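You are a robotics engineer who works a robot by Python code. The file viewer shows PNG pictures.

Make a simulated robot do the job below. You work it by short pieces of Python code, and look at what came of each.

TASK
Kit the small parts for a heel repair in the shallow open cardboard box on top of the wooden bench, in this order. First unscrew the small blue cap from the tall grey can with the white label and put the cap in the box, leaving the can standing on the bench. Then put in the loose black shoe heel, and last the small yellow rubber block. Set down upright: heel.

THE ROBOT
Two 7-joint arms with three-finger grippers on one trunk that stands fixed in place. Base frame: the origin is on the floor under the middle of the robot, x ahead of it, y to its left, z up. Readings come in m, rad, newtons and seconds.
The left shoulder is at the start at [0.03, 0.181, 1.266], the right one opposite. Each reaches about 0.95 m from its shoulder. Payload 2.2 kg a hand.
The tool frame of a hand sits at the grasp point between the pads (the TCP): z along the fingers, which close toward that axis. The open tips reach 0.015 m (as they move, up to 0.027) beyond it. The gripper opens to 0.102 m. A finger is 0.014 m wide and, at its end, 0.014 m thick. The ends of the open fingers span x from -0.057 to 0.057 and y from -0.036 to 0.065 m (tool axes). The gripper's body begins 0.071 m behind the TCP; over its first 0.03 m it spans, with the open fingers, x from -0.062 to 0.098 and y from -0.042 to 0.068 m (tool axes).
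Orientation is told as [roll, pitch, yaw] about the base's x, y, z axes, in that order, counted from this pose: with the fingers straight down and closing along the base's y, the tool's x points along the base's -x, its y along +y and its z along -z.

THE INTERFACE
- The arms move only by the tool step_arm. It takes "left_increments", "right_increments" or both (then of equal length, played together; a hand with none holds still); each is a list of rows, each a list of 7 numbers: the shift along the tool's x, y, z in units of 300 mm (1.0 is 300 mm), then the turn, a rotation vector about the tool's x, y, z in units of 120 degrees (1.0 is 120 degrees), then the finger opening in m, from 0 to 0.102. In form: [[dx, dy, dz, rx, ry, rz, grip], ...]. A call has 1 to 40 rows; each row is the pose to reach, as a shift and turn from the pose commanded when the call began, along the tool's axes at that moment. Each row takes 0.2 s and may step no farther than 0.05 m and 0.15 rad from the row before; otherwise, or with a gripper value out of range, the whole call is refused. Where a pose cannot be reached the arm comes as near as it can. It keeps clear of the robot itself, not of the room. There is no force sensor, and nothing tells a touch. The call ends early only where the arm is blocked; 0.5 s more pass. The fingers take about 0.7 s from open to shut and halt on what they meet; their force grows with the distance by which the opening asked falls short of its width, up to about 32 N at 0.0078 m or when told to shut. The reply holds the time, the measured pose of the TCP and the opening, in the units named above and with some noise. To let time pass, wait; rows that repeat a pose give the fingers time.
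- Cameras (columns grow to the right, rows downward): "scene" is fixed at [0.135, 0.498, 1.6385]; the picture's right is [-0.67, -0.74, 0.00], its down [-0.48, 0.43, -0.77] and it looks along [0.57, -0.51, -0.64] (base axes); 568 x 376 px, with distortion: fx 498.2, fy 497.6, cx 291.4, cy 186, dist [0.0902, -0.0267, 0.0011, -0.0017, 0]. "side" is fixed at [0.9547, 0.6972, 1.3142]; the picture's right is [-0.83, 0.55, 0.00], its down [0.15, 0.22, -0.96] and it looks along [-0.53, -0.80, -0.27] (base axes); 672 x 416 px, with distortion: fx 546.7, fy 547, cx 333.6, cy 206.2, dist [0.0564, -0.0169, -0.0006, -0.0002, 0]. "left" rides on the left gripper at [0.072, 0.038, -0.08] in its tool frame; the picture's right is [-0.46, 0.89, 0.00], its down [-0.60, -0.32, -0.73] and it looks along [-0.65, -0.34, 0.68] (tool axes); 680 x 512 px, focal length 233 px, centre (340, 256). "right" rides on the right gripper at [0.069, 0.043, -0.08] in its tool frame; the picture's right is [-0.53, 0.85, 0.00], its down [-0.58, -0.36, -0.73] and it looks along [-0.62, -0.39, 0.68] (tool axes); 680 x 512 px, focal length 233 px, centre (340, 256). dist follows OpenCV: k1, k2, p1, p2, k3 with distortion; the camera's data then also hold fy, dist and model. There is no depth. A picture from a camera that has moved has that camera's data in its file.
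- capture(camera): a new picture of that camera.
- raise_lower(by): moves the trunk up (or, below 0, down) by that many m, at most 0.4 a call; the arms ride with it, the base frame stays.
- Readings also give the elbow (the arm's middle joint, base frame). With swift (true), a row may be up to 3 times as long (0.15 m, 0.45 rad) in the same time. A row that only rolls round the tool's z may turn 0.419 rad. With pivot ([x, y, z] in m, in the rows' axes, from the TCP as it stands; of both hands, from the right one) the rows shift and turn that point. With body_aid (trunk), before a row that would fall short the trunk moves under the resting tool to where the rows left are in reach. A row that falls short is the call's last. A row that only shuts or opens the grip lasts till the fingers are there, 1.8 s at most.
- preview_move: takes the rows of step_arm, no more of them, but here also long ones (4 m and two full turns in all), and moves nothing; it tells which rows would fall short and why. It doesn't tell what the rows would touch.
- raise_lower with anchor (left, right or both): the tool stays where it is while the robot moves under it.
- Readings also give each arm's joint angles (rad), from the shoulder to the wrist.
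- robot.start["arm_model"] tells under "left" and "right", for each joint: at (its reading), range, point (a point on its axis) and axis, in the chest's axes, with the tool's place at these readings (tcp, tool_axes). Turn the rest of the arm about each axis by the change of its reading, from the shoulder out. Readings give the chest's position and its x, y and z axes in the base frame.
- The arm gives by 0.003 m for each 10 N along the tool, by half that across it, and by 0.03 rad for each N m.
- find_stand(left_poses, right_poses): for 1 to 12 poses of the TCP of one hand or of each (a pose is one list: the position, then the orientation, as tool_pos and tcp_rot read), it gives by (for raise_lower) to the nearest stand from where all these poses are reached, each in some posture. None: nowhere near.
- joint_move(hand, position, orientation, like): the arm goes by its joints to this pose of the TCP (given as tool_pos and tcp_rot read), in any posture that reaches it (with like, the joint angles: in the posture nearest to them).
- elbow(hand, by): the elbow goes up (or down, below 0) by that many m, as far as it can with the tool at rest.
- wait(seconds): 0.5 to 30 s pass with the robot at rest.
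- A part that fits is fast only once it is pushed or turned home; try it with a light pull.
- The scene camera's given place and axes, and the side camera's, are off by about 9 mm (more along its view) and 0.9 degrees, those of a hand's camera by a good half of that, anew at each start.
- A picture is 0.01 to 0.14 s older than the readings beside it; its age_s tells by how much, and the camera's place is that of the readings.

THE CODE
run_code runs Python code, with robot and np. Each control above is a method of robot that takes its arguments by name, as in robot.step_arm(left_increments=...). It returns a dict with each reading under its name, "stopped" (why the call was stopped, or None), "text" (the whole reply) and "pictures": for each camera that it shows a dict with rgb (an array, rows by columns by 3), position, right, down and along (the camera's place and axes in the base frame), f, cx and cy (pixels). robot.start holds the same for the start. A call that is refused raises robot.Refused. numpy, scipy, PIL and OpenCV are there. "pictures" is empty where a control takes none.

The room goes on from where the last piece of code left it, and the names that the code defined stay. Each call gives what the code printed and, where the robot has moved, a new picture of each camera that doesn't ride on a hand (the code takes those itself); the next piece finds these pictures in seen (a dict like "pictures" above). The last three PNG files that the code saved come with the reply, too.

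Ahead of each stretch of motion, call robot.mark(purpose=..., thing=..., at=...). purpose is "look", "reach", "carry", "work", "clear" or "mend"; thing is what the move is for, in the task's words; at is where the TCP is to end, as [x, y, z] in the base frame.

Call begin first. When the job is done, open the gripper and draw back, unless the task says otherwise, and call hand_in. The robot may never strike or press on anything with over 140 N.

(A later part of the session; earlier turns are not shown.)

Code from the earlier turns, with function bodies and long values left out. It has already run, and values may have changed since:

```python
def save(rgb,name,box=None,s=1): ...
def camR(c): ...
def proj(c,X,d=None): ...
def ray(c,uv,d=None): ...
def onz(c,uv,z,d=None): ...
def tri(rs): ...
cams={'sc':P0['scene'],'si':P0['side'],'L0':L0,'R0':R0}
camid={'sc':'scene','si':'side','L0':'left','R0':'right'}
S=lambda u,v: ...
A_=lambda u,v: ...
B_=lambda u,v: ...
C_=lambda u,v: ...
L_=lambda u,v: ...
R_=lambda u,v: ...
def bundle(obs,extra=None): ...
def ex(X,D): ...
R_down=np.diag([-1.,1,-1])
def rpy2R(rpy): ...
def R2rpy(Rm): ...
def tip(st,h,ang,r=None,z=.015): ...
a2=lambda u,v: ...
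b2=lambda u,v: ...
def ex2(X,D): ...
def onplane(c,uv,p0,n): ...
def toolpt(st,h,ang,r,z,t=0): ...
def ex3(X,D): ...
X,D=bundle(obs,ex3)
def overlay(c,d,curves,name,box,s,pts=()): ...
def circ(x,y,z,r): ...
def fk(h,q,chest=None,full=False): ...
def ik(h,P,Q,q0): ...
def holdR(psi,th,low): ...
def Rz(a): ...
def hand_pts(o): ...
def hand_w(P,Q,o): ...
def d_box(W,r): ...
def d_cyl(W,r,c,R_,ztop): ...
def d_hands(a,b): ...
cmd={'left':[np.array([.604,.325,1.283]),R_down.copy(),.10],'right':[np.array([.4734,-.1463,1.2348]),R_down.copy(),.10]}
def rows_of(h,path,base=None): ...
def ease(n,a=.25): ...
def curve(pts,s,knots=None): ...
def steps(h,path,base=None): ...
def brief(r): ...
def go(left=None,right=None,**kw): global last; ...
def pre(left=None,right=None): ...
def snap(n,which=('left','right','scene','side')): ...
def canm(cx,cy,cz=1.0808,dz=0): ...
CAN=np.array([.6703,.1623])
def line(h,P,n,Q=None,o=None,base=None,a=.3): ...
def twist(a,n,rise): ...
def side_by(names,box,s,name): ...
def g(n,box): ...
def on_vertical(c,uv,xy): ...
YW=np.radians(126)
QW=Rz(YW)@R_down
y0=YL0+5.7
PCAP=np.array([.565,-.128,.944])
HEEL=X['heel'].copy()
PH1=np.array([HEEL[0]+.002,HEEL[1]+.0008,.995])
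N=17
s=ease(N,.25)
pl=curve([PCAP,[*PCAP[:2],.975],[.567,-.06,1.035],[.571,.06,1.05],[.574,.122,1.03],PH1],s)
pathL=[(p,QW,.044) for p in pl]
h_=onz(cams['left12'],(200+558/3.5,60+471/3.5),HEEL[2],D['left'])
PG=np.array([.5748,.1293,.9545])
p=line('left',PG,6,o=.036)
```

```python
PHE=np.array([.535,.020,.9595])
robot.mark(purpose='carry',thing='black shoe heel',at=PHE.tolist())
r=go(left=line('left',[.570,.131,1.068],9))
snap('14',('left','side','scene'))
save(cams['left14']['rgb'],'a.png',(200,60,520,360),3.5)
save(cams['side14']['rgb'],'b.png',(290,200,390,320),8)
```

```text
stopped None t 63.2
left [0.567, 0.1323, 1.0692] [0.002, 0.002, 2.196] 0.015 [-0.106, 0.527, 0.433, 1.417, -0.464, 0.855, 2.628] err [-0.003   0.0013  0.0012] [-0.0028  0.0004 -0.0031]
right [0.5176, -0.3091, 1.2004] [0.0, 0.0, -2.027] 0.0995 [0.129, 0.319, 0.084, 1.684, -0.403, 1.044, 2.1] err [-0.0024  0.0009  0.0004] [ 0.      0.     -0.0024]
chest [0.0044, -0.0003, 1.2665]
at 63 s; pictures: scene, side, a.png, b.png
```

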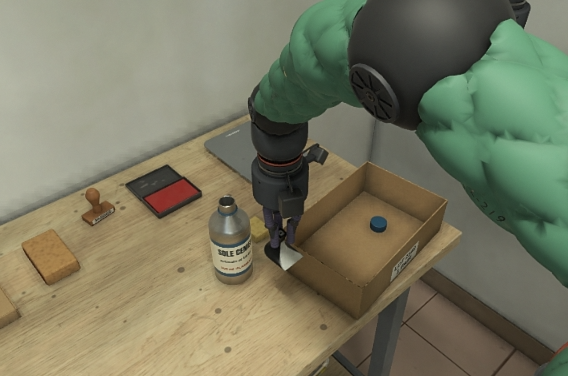

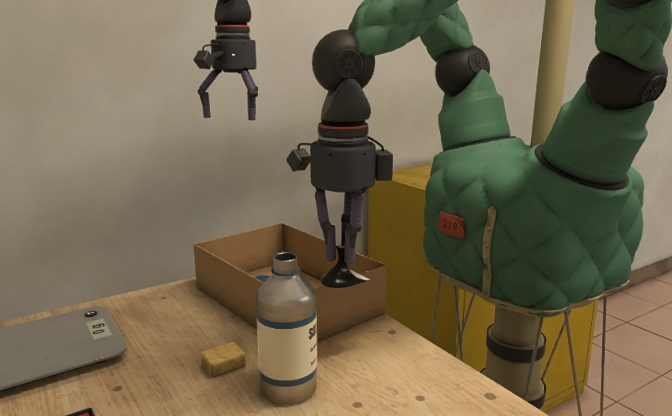

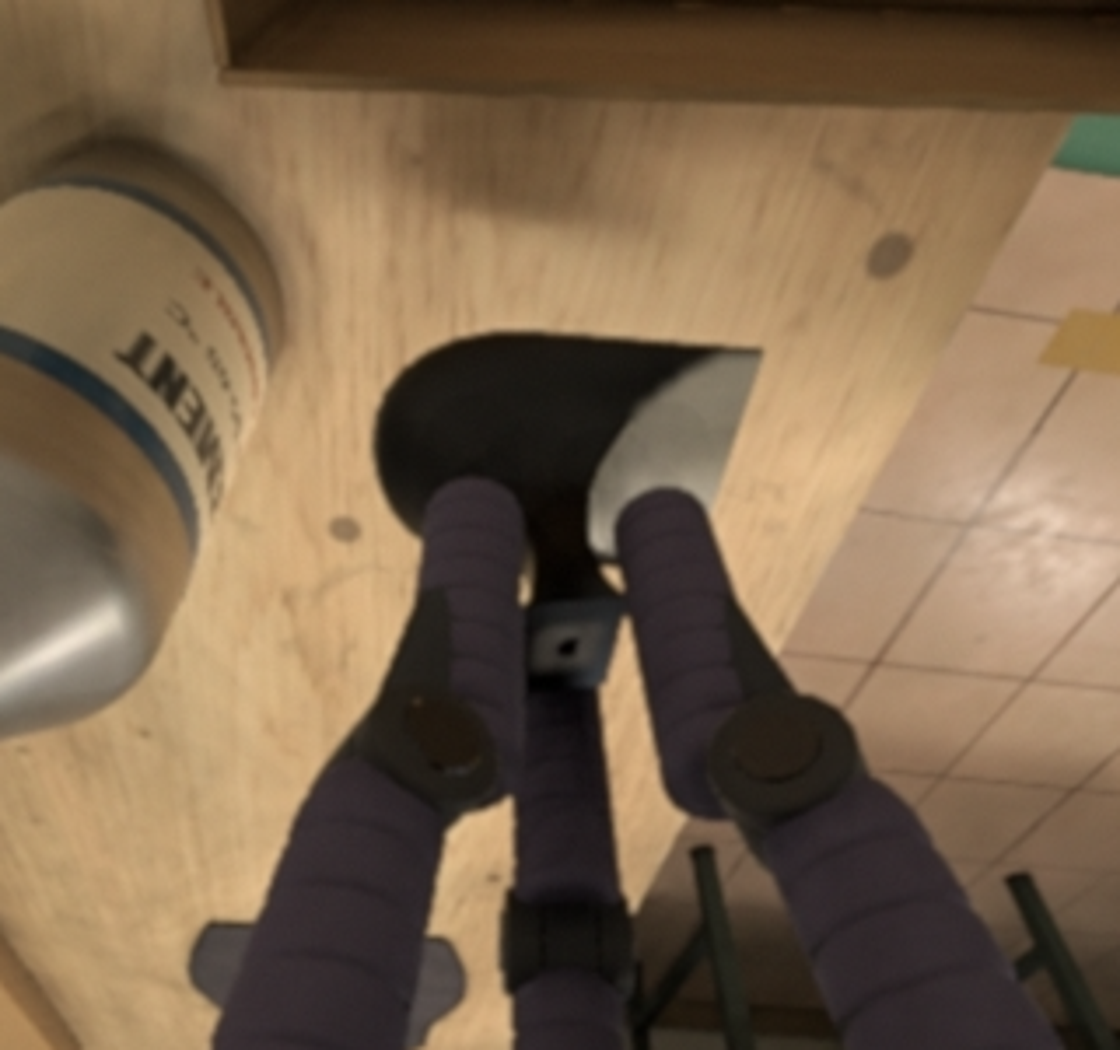

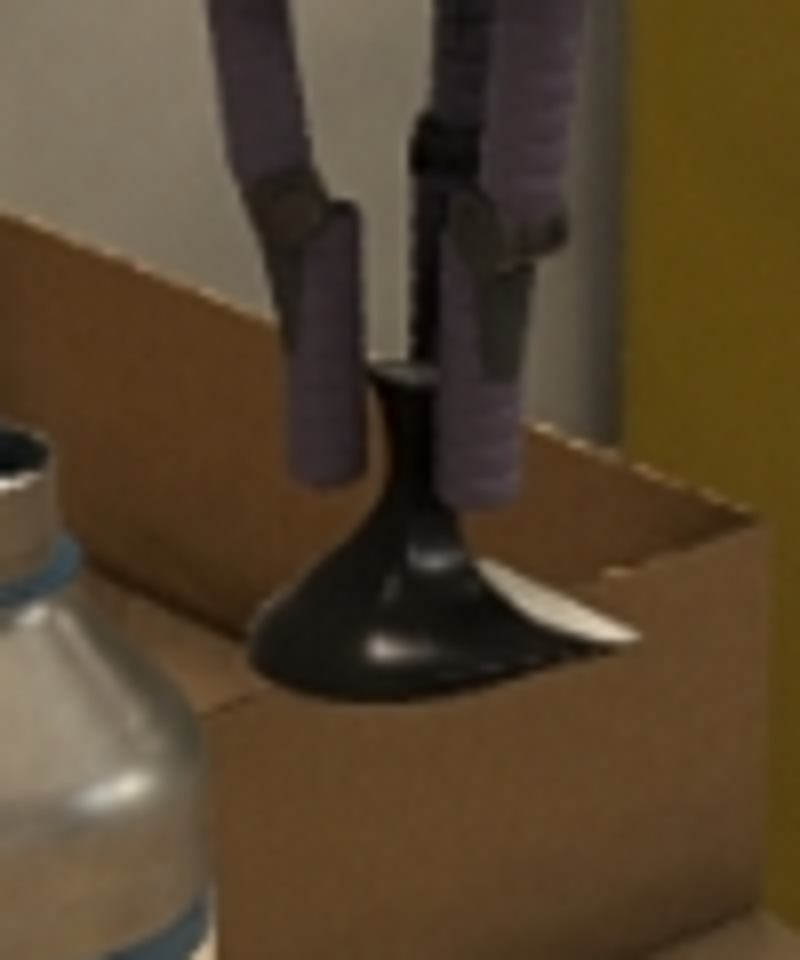

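```python
PHE=np.array([.538,.019,.959])
N=16;s=ease(N,.35)
pl=curve([cmd['left'][0],[.556,.08,1.07],[.542,.032,1.052],[*PHE[:2],1.005],PHE],s)
pathL=[(p,QW,.004) for p in pl]
def heel_pts(P):
    a=np.linspace(0,2*np.pi,30);q=[[-.033,y,-.057] for y in np.linspace(-.023,.023,6)]+[[x,y,-.057] for x in np.linspace(-.033,.026,8) for y in(-.023,.023)]
    return np.array(q)+P,np.zeros(len(q))
print([round(d_box(*heel_pts(b[0])),3) for b in pathL])
assert min(d_box(*heel_pts(b[0])) for b in pathL)>.015
r=go(left=pathL)
snap('15',('left','side','scene'))
side_by(['left14','left15'],(260,110,460,290),3.5,'a.png')
save(cams['scene15']['rgb'],'b.png',(260,170,420,320),6)
```

```text
[np.float64(0.033), np.float64(0.031), np.float64(0.029), np.float64(0.029), np.float64(0.029), np.float64(0.028), np.float64(0.023), np.float64(0.023), np.float64(0.026), np.float64(0.032), np.float64(0.034), np.float64(0.034), np.float64(0.034), np.float64(0.034), np.float64(0.034), np.float64(0.034)]
stopped None t 66.8
left [0.5362, 0.019, 0.9605] [0.002, 0.002, 2.198] 0.015 [-0.244, 0.761, 0.471, 1.408, -0.565, 0.665, 2.92] err [-0.0018  0.      0.0015] [-0.0028  0.0004 -0.0011]
right [0.5177, -0.3096, 1.2003] [-0.001, 0.004, -2.029] 0.0995 [0.127, 0.316, 0.08, 1.681, -0.401, 1.051, 2.098] err [-0.0023  0.0004  0.0003] [ 0.004  -0.0009 -0.0044]
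chest [0.0051, -0.0003, 1.263]
at 67 s; pictures: scene, side, a.png, b.png
```

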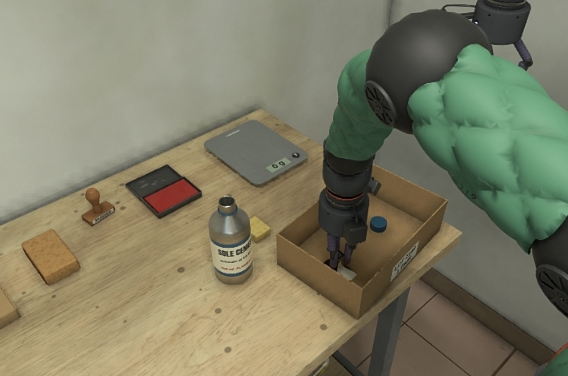

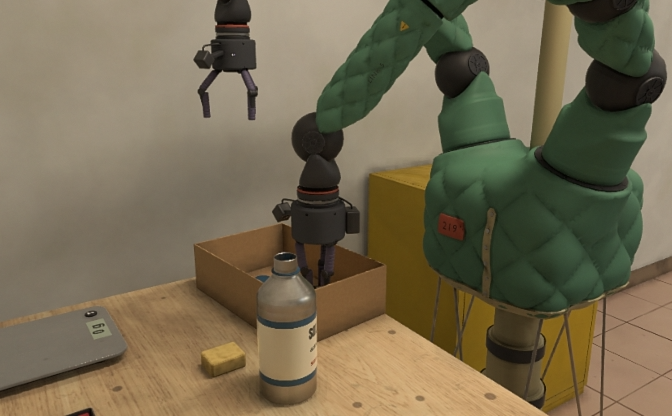

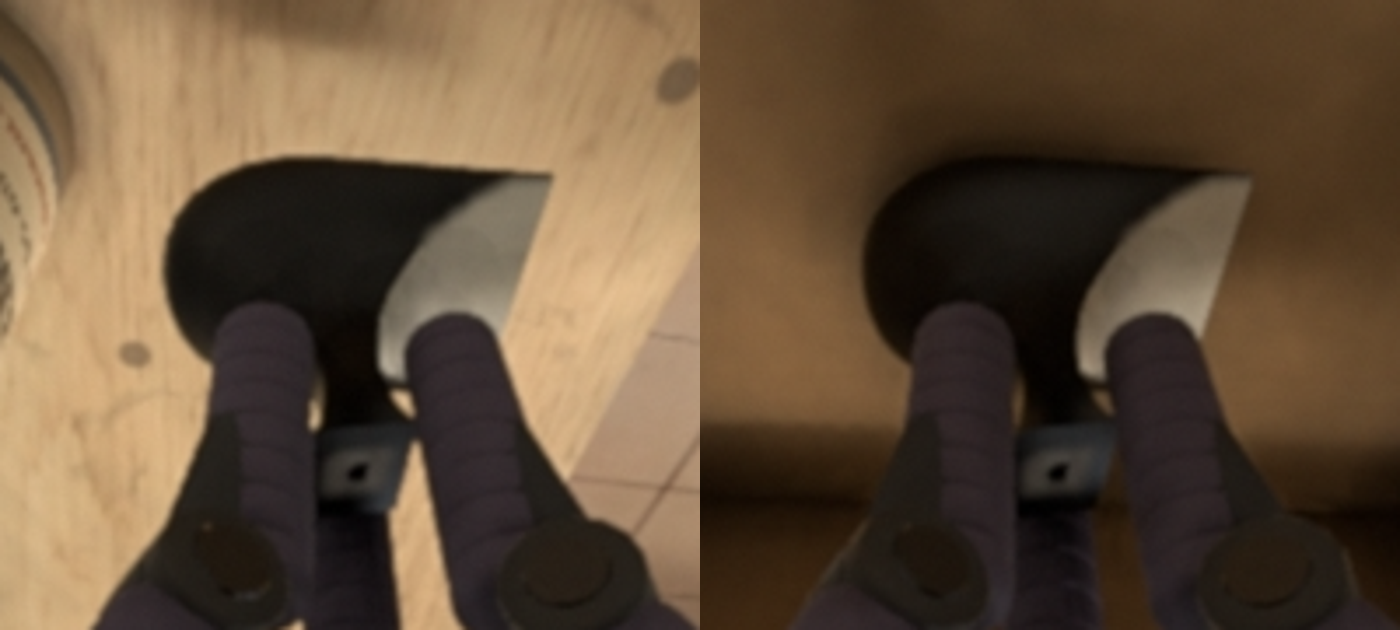

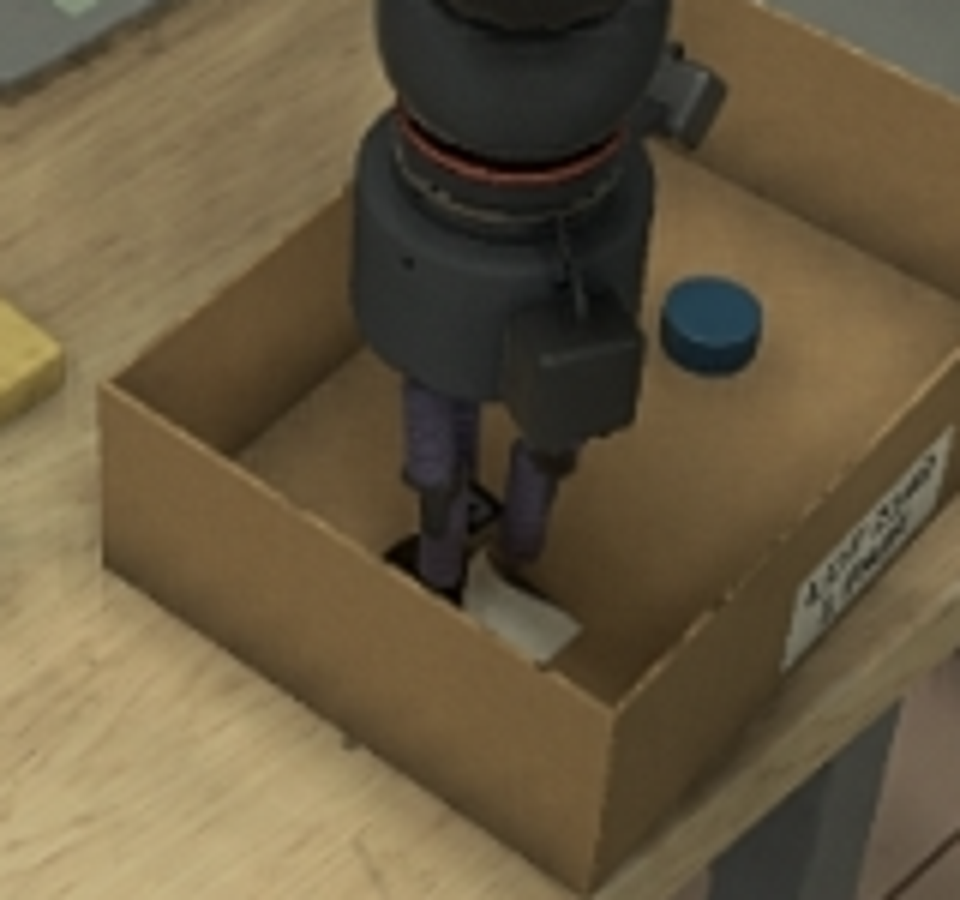

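```python
def T(*o_): return tri([ray(cams[c],uv,D[camid[c]]) for c,uv in o_])
y3=T(A_(165,773),C_(475,808));y4=T(A_(327,712),C_(470,685),S(303,385))
print(X['y1'],X['y2'],y3,y4)
Y=np.array([X['y1'],X['y2'],y3,y4]);BC=Y.mean(0);print(BC)
ax=(Y[1]-Y[0]+Y[2]-Y[3])/2;print('len',np.linalg.norm(ax),'az',np.degrees(np.arctan2(ax[1],ax[0])),'wid',np.linalg.norm((Y[3]-Y[0]+Y[2]-Y[1])/2))
def blockm(c,L_=.049,W_=.034,az=2.4,z0=.9,z1=.92):
    Rm=Rz(np.radians(az));q=np.array([[-1,-1],[1,-1],[1,1],[-1,1],[-1,-1]])*[L_/2,W_/2]
    return [np.c_[q,np.full(5,z)]@Rm.T+[c[0],c[1],0] for z in(z0,z1)]
overlay(cams['side15'],D['side'],blockm(BC),'a.png',(190,330,260,390),12)
overlay(cams['R0'],D['right'],blockm(BC),'b.png',(485,120,555,190),12)
overlay(cams['right2'],D['right'],blockm(BC),'c.png',(480,0,680,120),5)
```

```text
[0.6956 0.0485 0.9197] [0.7429 0.0505 0.9204] [0.7419 0.0877 0.921 ] [0.6954 0.0868 0.9218]
[0.7189 0.0683 0.9207]
len 0.0469378102781487 az 1.747279925464568 wid 0.03775846278496907
at 67 s; pictures: a.png, b.png, c.png
```

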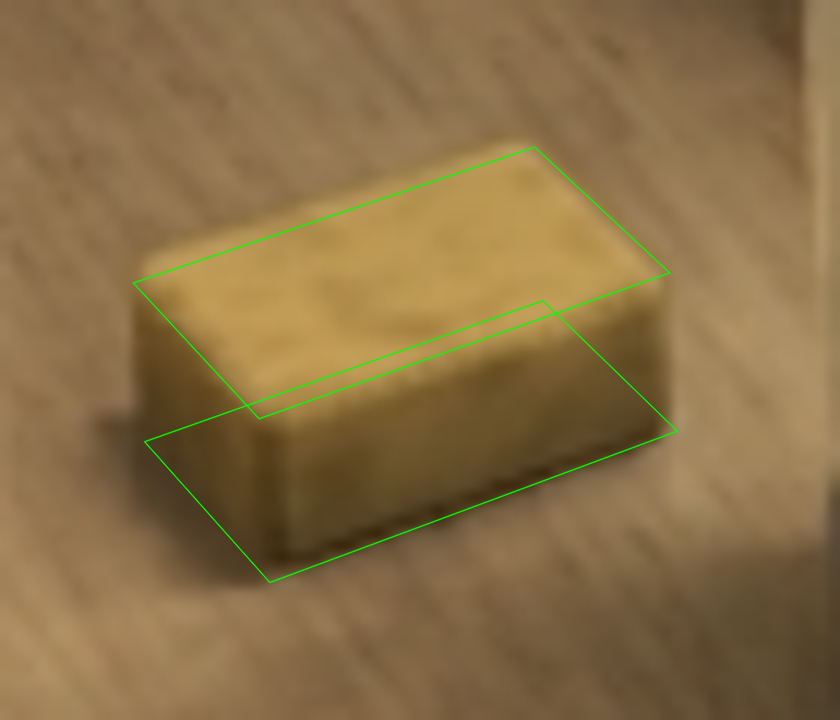

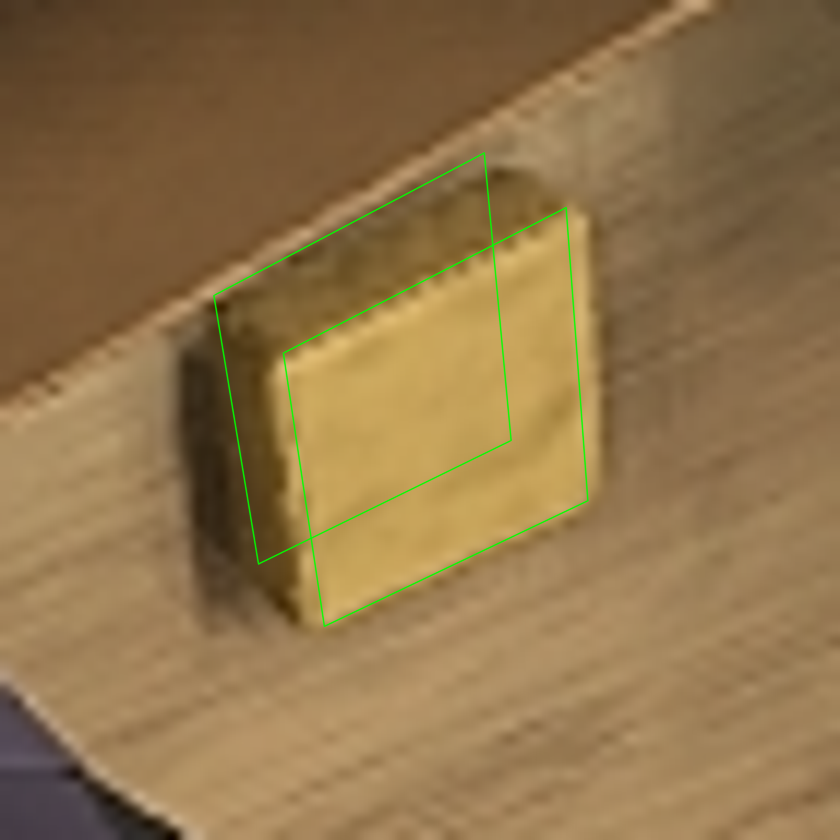

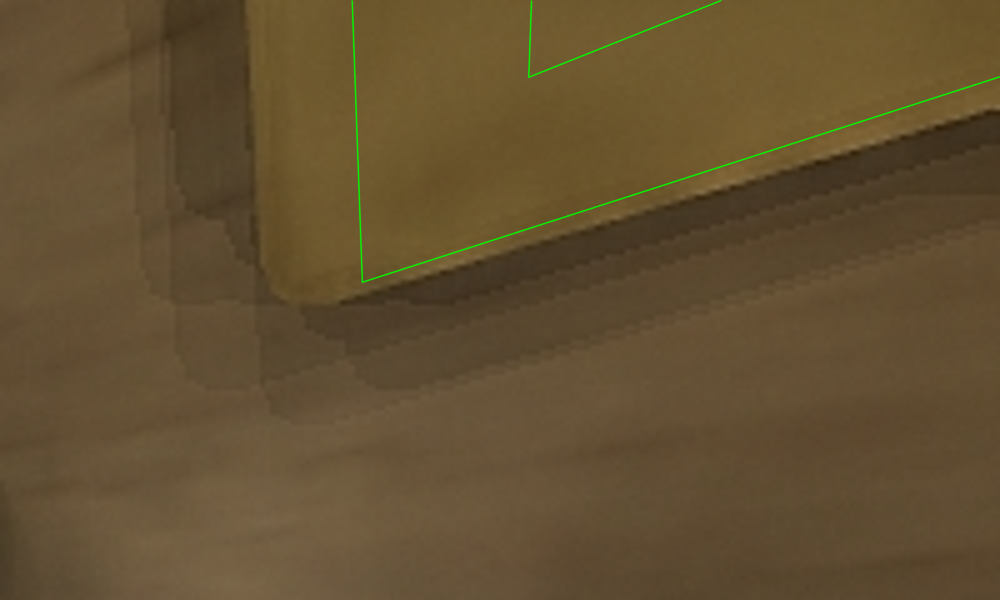

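```python
BC=np.array([.719,.0688]);YB=np.radians(122);QB=Rz(YB)@R_down
PB=np.array([.7193+.002,.0613,.9275])
N=17;s=ease(N,.25)
pl=curve([PHE,[*PHE[:2],.995],[.575,.022,1.04],[.66,.04,1.048],[.714,.058,1.02],[*PB[:2],.975]],s)
w=np.clip((s-.2)/.6,0,1)
pathL=[(p,Rz(YW+(YB-YW)*t)@R_down,.038+(.072-.038)*t) for p,t in zip(pl,w)]
for b in pathL+[(PB,QB,.072)]:
    hr=hand_w(*b);print(b[0],'box %.3f can %.3f heel %.3f'%(d_box(*hr),d_cyl(*hr,CAN,.036,1.08),d_cyl(*hr,np.array([.536,.019]),.009,.952)))
pre(left=pathL+[(PB,QB,.072)])
assert min(d_box(*hand_w(*b)) for b in pathL)>.012
robot.mark(purpose='clear',thing='black shoe heel',at=(PHE+[0,0,.036]).tolist())
r=go(left=[(PHE,QW,.038)])
robot.mark(purpose='reach',thing='small yellow rubber block',at=PB.tolist())
r=go(left=pathL)
snap('16',('left','side','scene'))
overlay(cams['left16'],D['left'],blockm(BC,.049,.039,2,.9,.921),'a.png',(200,60,520,360),3.5)
save(cams['scene16']['rgb'],'b.png',(200,150,460,330),4.5)
```

```text
[0.538  0.019  0.9641] box 0.017 can 0.116 heel 0.008
[0.538  0.019  0.9739] box 0.020 can 0.116 heel 0.008
[0.538  0.019  0.9877] box 0.027 can 0.116 heel 0.014
[0.54   0.0191 1.0049] box 0.027 can 0.115 heel 0.027
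[0.5536 0.0201 1.0255] box 0.032 can 0.108 heel 0.046
[0.572  0.0217 1.0391] box 0.040 can 0.100 heel 0.060
[0.5904 0.0242 1.0429] box 0.035 can 0.084 heel 0.067
[0.6123 0.0285 1.0456] box 0.035 can 0.066 heel 0.077
[0.6354 0.0337 1.0473] box 0.037 can 0.048 heel 0.090
[0.6572 0.0393 1.048 ] box 0.039 can 0.034 heel 0.104
[0.679  0.0457 1.0445] box 0.036 can 0.024 heel 0.118
[0.7007 0.053  1.0339] box 0.037 can 0.021 heel 0.129
[0.7138 0.0579 1.0204] box 0.039 can 0.023 heel 0.135
[0.7182 0.0599 1.0057] box 0.040 can 0.024 heel 0.135
[0.7204 0.0609 0.9913] box 0.042 can 0.023 heel 0.134
[0.7212 0.0613 0.9806] box 0.039 can 0.023 heel 0.134
[0.7213 0.0613 0.975 ] box 0.037 can 0.023 heel 0.133
[0.7213 0.0613 0.9275] box 0.034 can 0.023 heel 0.125
every row is in reach
stopped None t 67.5
left [0.5365, 0.0187, 0.961] [0.002, 0.0, 2.196] 0.0357 [-0.246, 0.763, 0.469, 1.407, -0.564, 0.668, 2.918] err [-0.0015 -0.0003  0.002 ] [-0.0012  0.0016 -0.0031]
right [0.5176, -0.3096, 1.2003] [-0.001, 0.004, -2.029] 0.0995 [0.127, 0.316, 0.08, 1.681, -0.401, 1.051, 2.098] err [-0.0024  0.0004  0.0003] [ 0.004  -0.0009 -0.0044]
chest [0.005, -0.0003, 1.263]
stopped None t 71.8
left [0.7201, 0.0608, 0.9778] [0.0, 0.002, 2.124] 0.0701 [-0.136, 1.302, 0.098, 0.682, -0.382, 1.134, 2.436] err [-0.0012 -0.0005  0.0028] [-0.0017 -0.0011 -0.0053]
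right [0.5176, -0.3096, 1.2003] [-0.001, 0.004, -2.029] 0.0995 [0.127, 0.314, 0.08, 1.682, -0.401, 1.051, 2.1] err [-0.0024  0.0004  0.0003] [ 0.004  -0.0009 -0.0044]
chest [0.0056, -0.0002, 1.263]
at 72 s; pictures: scene, side, a.png, b.png
```

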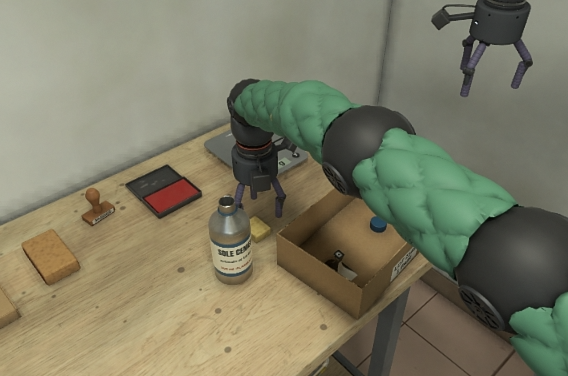

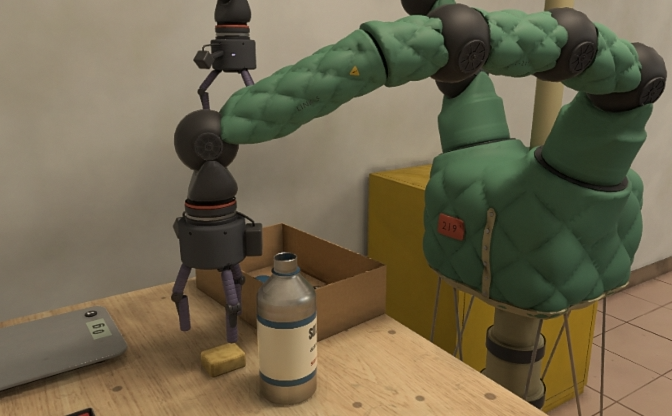

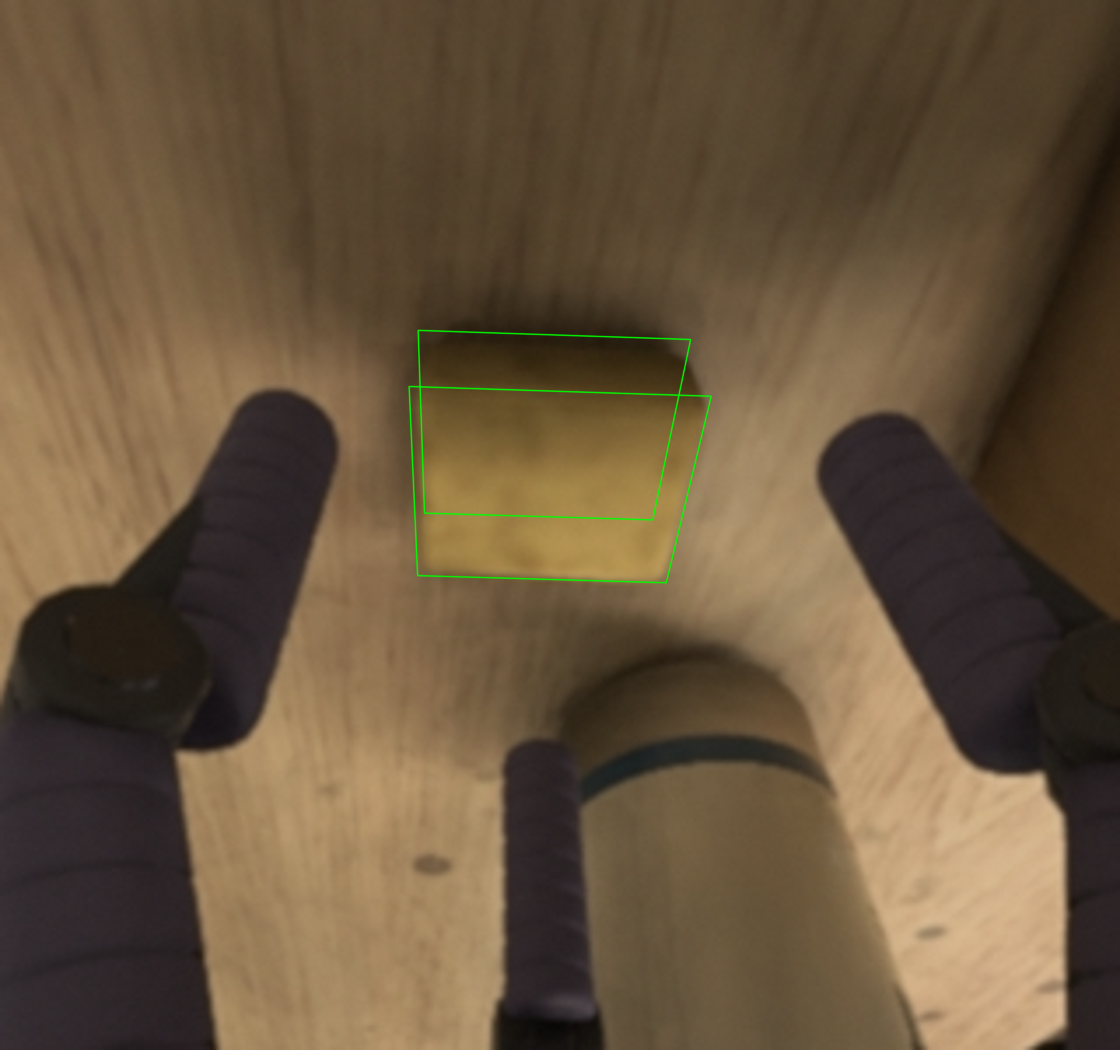

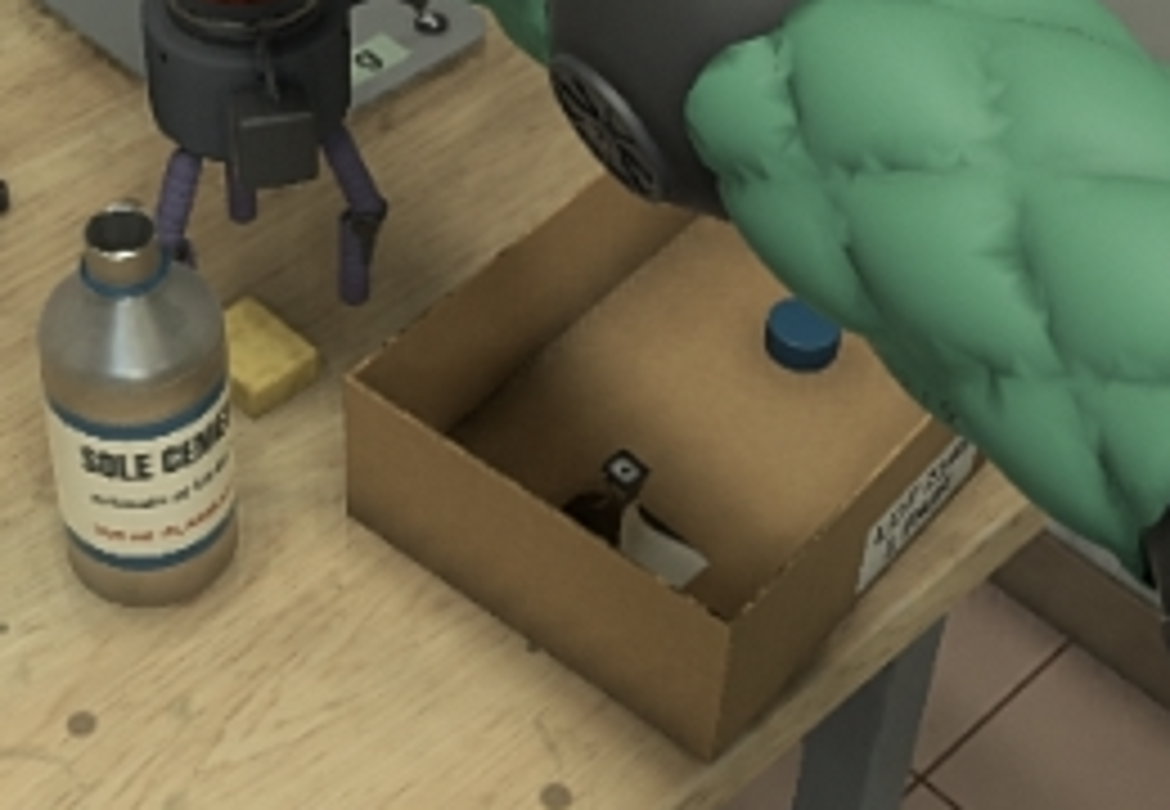

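```python
PB=np.array([.7206,.0617,.9275])
r=go(left=line('left',PB,6,o=.07)+[(PB,QB,.04)])
snap('17',('left','side'))
save(cams['left17']['rgb'],'a.png',(200,60,520,360),3.5)
save(cams['side17']['rgb'],'b.png',(160,240,330,410),6)
```

```text
stopped None t 75.1
left [0.7189, 0.0611, 0.9302] [0.004, -0.002, 2.127] 0.0513 [-0.112, 1.398, 0.094, 0.621, -0.393, 1.101, 2.429] err [-0.0017 -0.0006  0.0027] [-0.0004  0.0045 -0.0023]
right [0.5175, -0.3096, 1.2003] [-0.001, 0.004, -2.029] 0.0995 [0.127, 0.314, 0.082, 1.682, -0.401, 1.051, 2.1] err [-0.0025  0.0004  0.0003] [ 0.004  -0.0009 -0.0044]
chest [0.0056, -0.0002, 1.263]
at 75 s; pictures: scene, side, a.png, b.png
```

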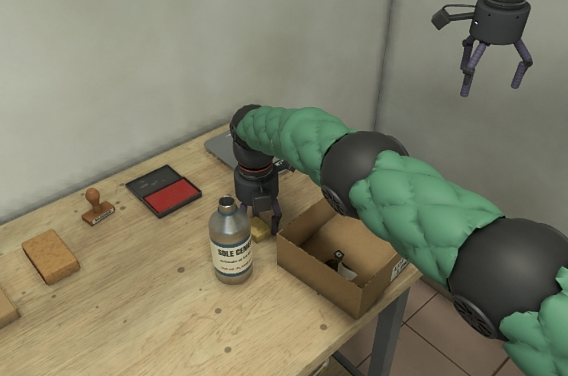

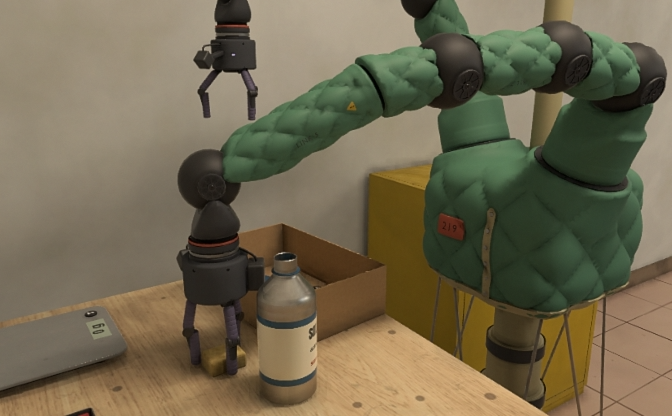

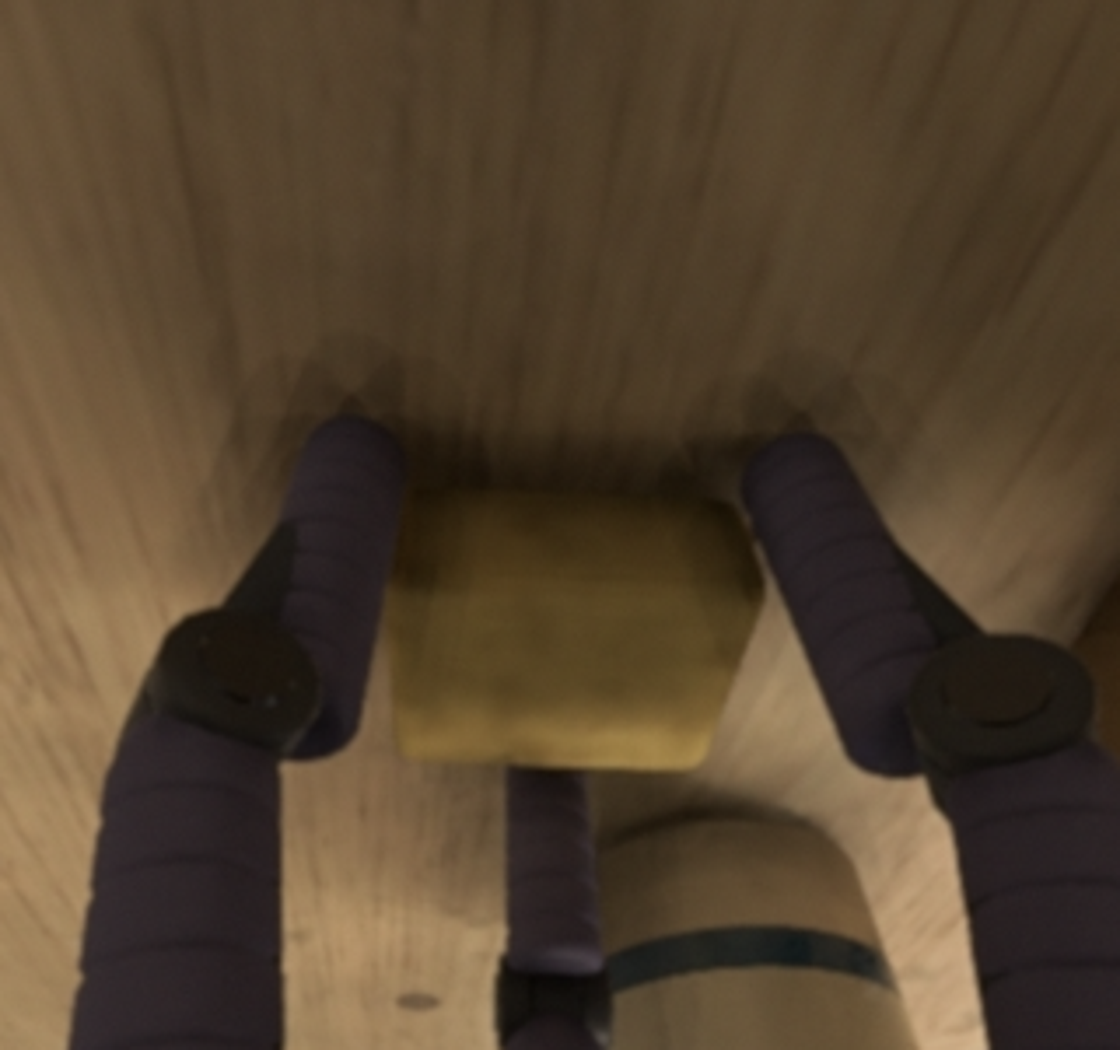

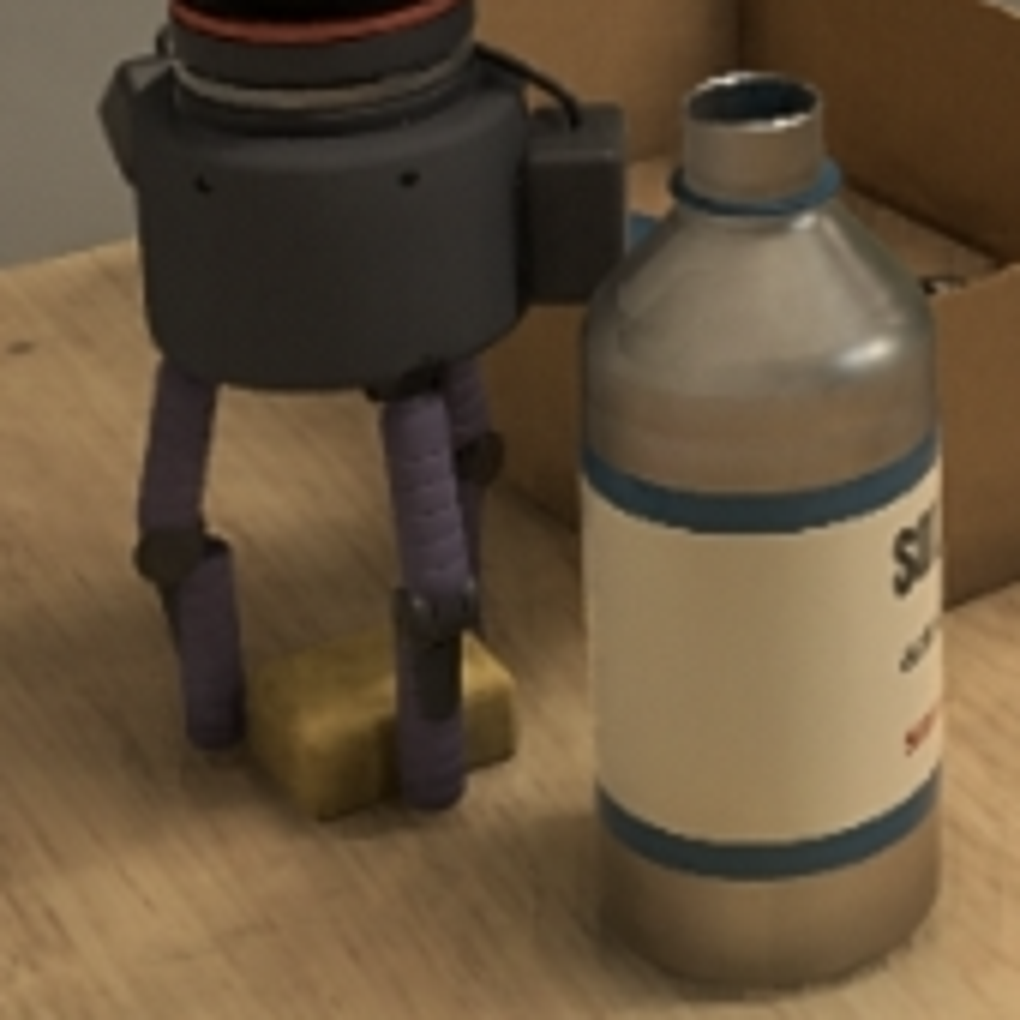

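```python
PBD=np.array([.573,-.062,.9322])
robot.mark(purpose='carry',thing='small yellow rubber block',at=PBD.tolist())
p=line('left',[.714,.045,1.035],9)
print([(round(d_box(*hand_w(b[0],b[1],.052)),3),round(d_cyl(*hand_w(b[0],b[1],.052),CAN,.036,1.08),3)) for b in p])
r=go(left=p)
snap('18',('left','side'))
side_by(['left17','left18'],(260,150,460,310),3.5,'a.png')
save(cams['side18']['rgb'],'b.png',(160,200,330,410),5)
N=18;s=ease(N,.3)
pl=curve([cmd['left'][0],[.655,-.005,1.046],[.59,-.05,1.025],[*PBD[:2],.975],PBD],s)
pathL=[(p,QB,.04) for p in pl]
for b in pathL:
    hr=hand_w(b[0],b[1],.052);bp=np.vstack(blockm(b[0]+[0,.007,0],.049,.039,2,b[0][2]-.03,b[0][2]-.009))
    print(b[0],'box %.3f blk %.3f can %.3f heel %.3f'%(d_box(*hr),d_box(bp,0),d_cyl(*hr,CAN,.036,1.08),d_cyl(*hr,np.array([.536,.019]),.033,.952)))
pre(left=pathL)
```

```text
[(np.float64(0.042), np.float64(0.023)), (np.float64(0.041), np.float64(0.025)), (np.float64(0.04), np.float64(0.027)), (np.float64(0.04), np.float64(0.029)), (np.float64(0.045), np.float64(0.032)), (np.float64(0.045), np.float64(0.036)), (np.float64(0.047), np.float64(0.041)), (np.float64(0.05), np.float64(0.042)), (np.float64(0.052), np.float64(0.042))]
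stopped None t 77.3
left [0.7117, 0.0452, 1.0365] [0.004, 0.0, 2.127] 0.0513 [-0.187, 1.197, 0.108, 0.737, -0.37, 1.192, 2.466] err [-0.0023  0.0002  0.0015] [-0.0021  0.0034 -0.0023]
right [0.5176, -0.3096, 1.2002] [-0.001, 0.004, -2.029] 0.0995 [0.127, 0.314, 0.08, 1.682, -0.401, 1.051, 2.1] err [-0.0024  0.0004  0.0002] [ 0.004  -0.0009 -0.0044]
chest [0.0056, -0.0003, 1.263]
[0.7113 0.0425 1.0362] box 0.050 blk 0.056 can 0.043 heel 0.124
[0.7061 0.0378 1.0382] box 0.046 blk 0.052 can 0.045 heel 0.120
[0.6985 0.031  1.0407] box 0.042 blk 0.046 can 0.049 heel 0.115
[0.6885 0.0222 1.0431] box 0.038 blk 0.040 can 0.056 heel 0.109
[0.6759 0.0116 1.045 ] box 0.035 blk 0.034 can 0.065 heel 0.102
[ 0.6612 -0.0002  1.0459] box 0.035 blk 0.032 can 0.077 heel 0.095
[ 0.6455 -0.012   1.0455] box 0.035 blk 0.036 can 0.091 heel 0.089
[ 0.628  -0.0243  1.0423] box 0.032 blk 0.030 can 0.107 heel 0.082
[ 0.6108 -0.036   1.0369] box 0.026 blk 0.023 can 0.124 heel 0.071
[ 0.5963 -0.0457  1.0298] box 0.025 blk 0.026 can 0.138 heel 0.060
[ 0.5866 -0.0524  1.0208] box 0.027 blk 0.032 can 0.148 heel 0.050
[ 0.5785 -0.0581  1.0036] box 0.031 blk 0.039 can 0.157 heel 0.035
[ 0.5735 -0.0616  0.9829] box 0.034 blk 0.045 can 0.162 heel 0.022
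[ 0.573  -0.062   0.9665] box 0.029 blk 0.045 can 0.163 heel 0.019
[ 0.573  -0.062   0.9533] box 0.029 blk 0.045 can 0.163 heel 0.019
[ 0.573 -0.062  0.943] box 0.029 blk 0.045 can 0.163 heel 0.016
[ 0.573 -0.062  0.936] box 0.029 blk 0.045 can 0.163 heel 0.013
[ 0.573  -0.062   0.9322] box 0.029 blk 0.045 can 0.163 heel 0.012
every row is in reach
at 77 s; pictures: scene, side, a.png, b.png
```

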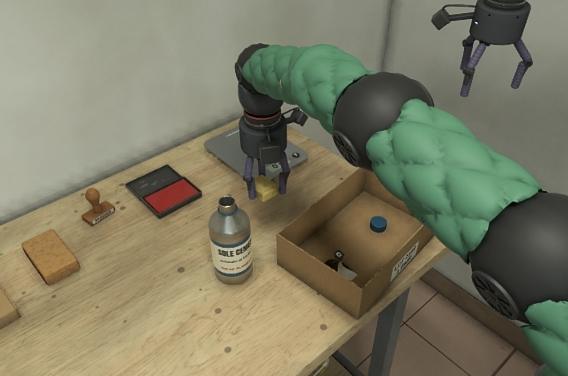

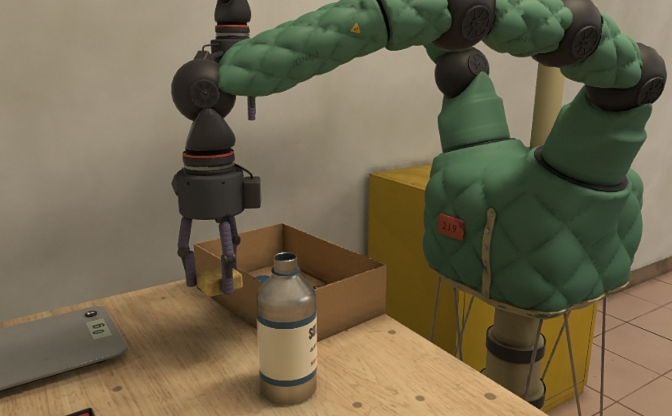

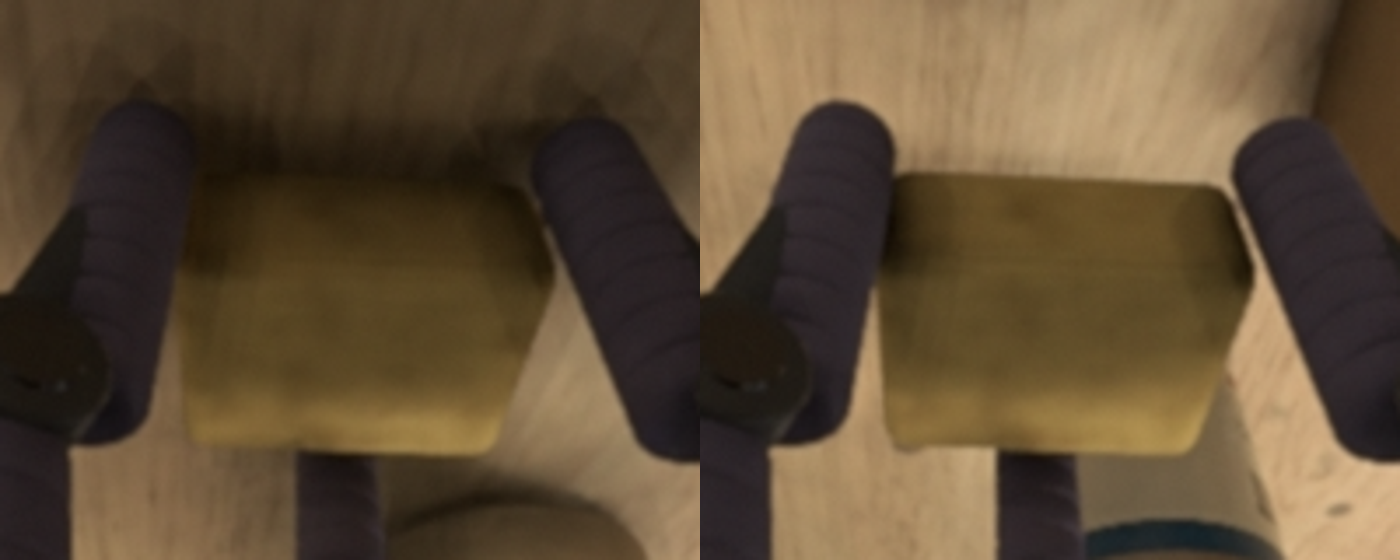

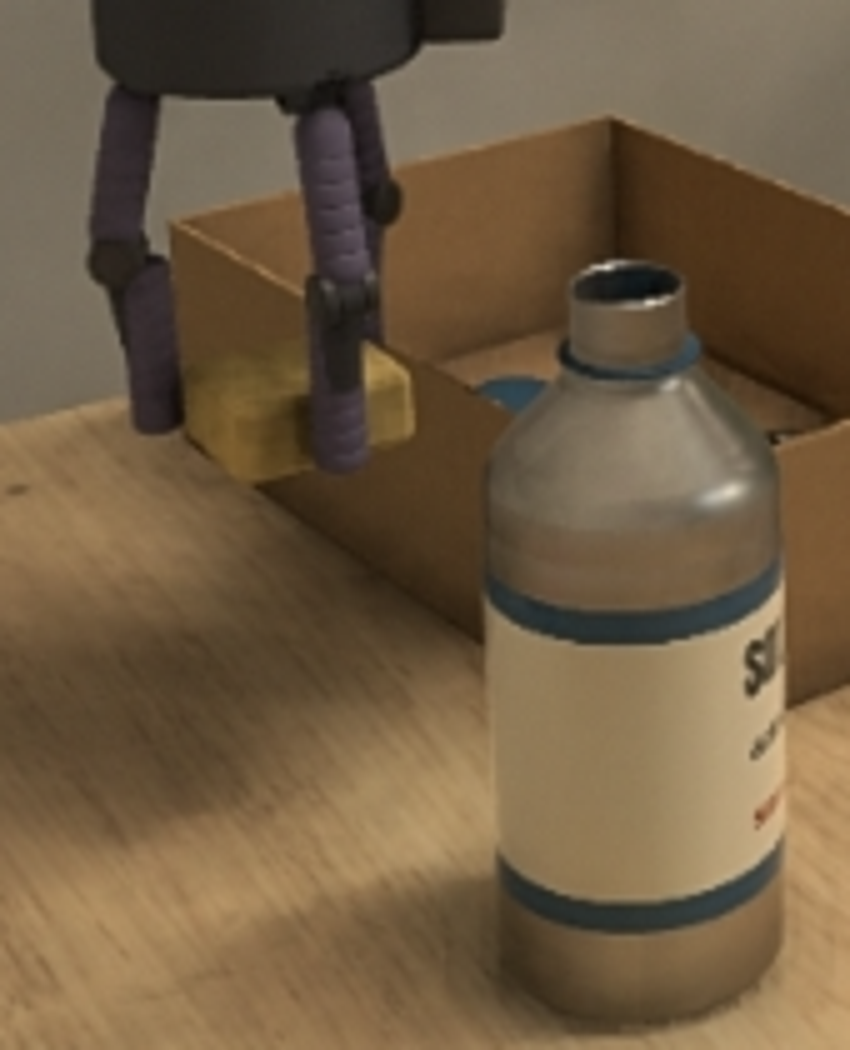

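```python
PBD=np.array([.574,-.063,.933])
pl=curve([cmd['left'][0],[.655,-.005,1.046],[.59,-.05,1.025],[*PBD[:2],.975],PBD],s)
r=go(left=[(p,QB,.04) for p in pl])
snap('19',('left','scene'))
save(cams['left19']['rgb'],'a.png',(140,0,560,400),2.5)
save(cams['scene19']['rgb'],'b.png',(260,150,460,330),5)
```

```text
stopped None t 81.5
left [0.5704, -0.0636, 0.9342] [0.004, -0.002, 2.127] 0.0513 [-0.347, 0.995, 0.438, 1.117, -0.476, 0.775, 2.847] err [-0.0036 -0.0006  0.0012] [-0.0004  0.0045 -0.0023]
right [0.5176, -0.3097, 1.2003] [-0.002, 0.003, -2.027] 0.0995 [0.126, 0.316, 0.08, 1.682, -0.401, 1.051, 2.1] err [-0.0024  0.0003  0.0003] [ 0.0036  0.0005 -0.0024]
chest [0.0052, -0.0007, 1.263]
at 82 s; pictures: scene, side, a.png, b.png
```

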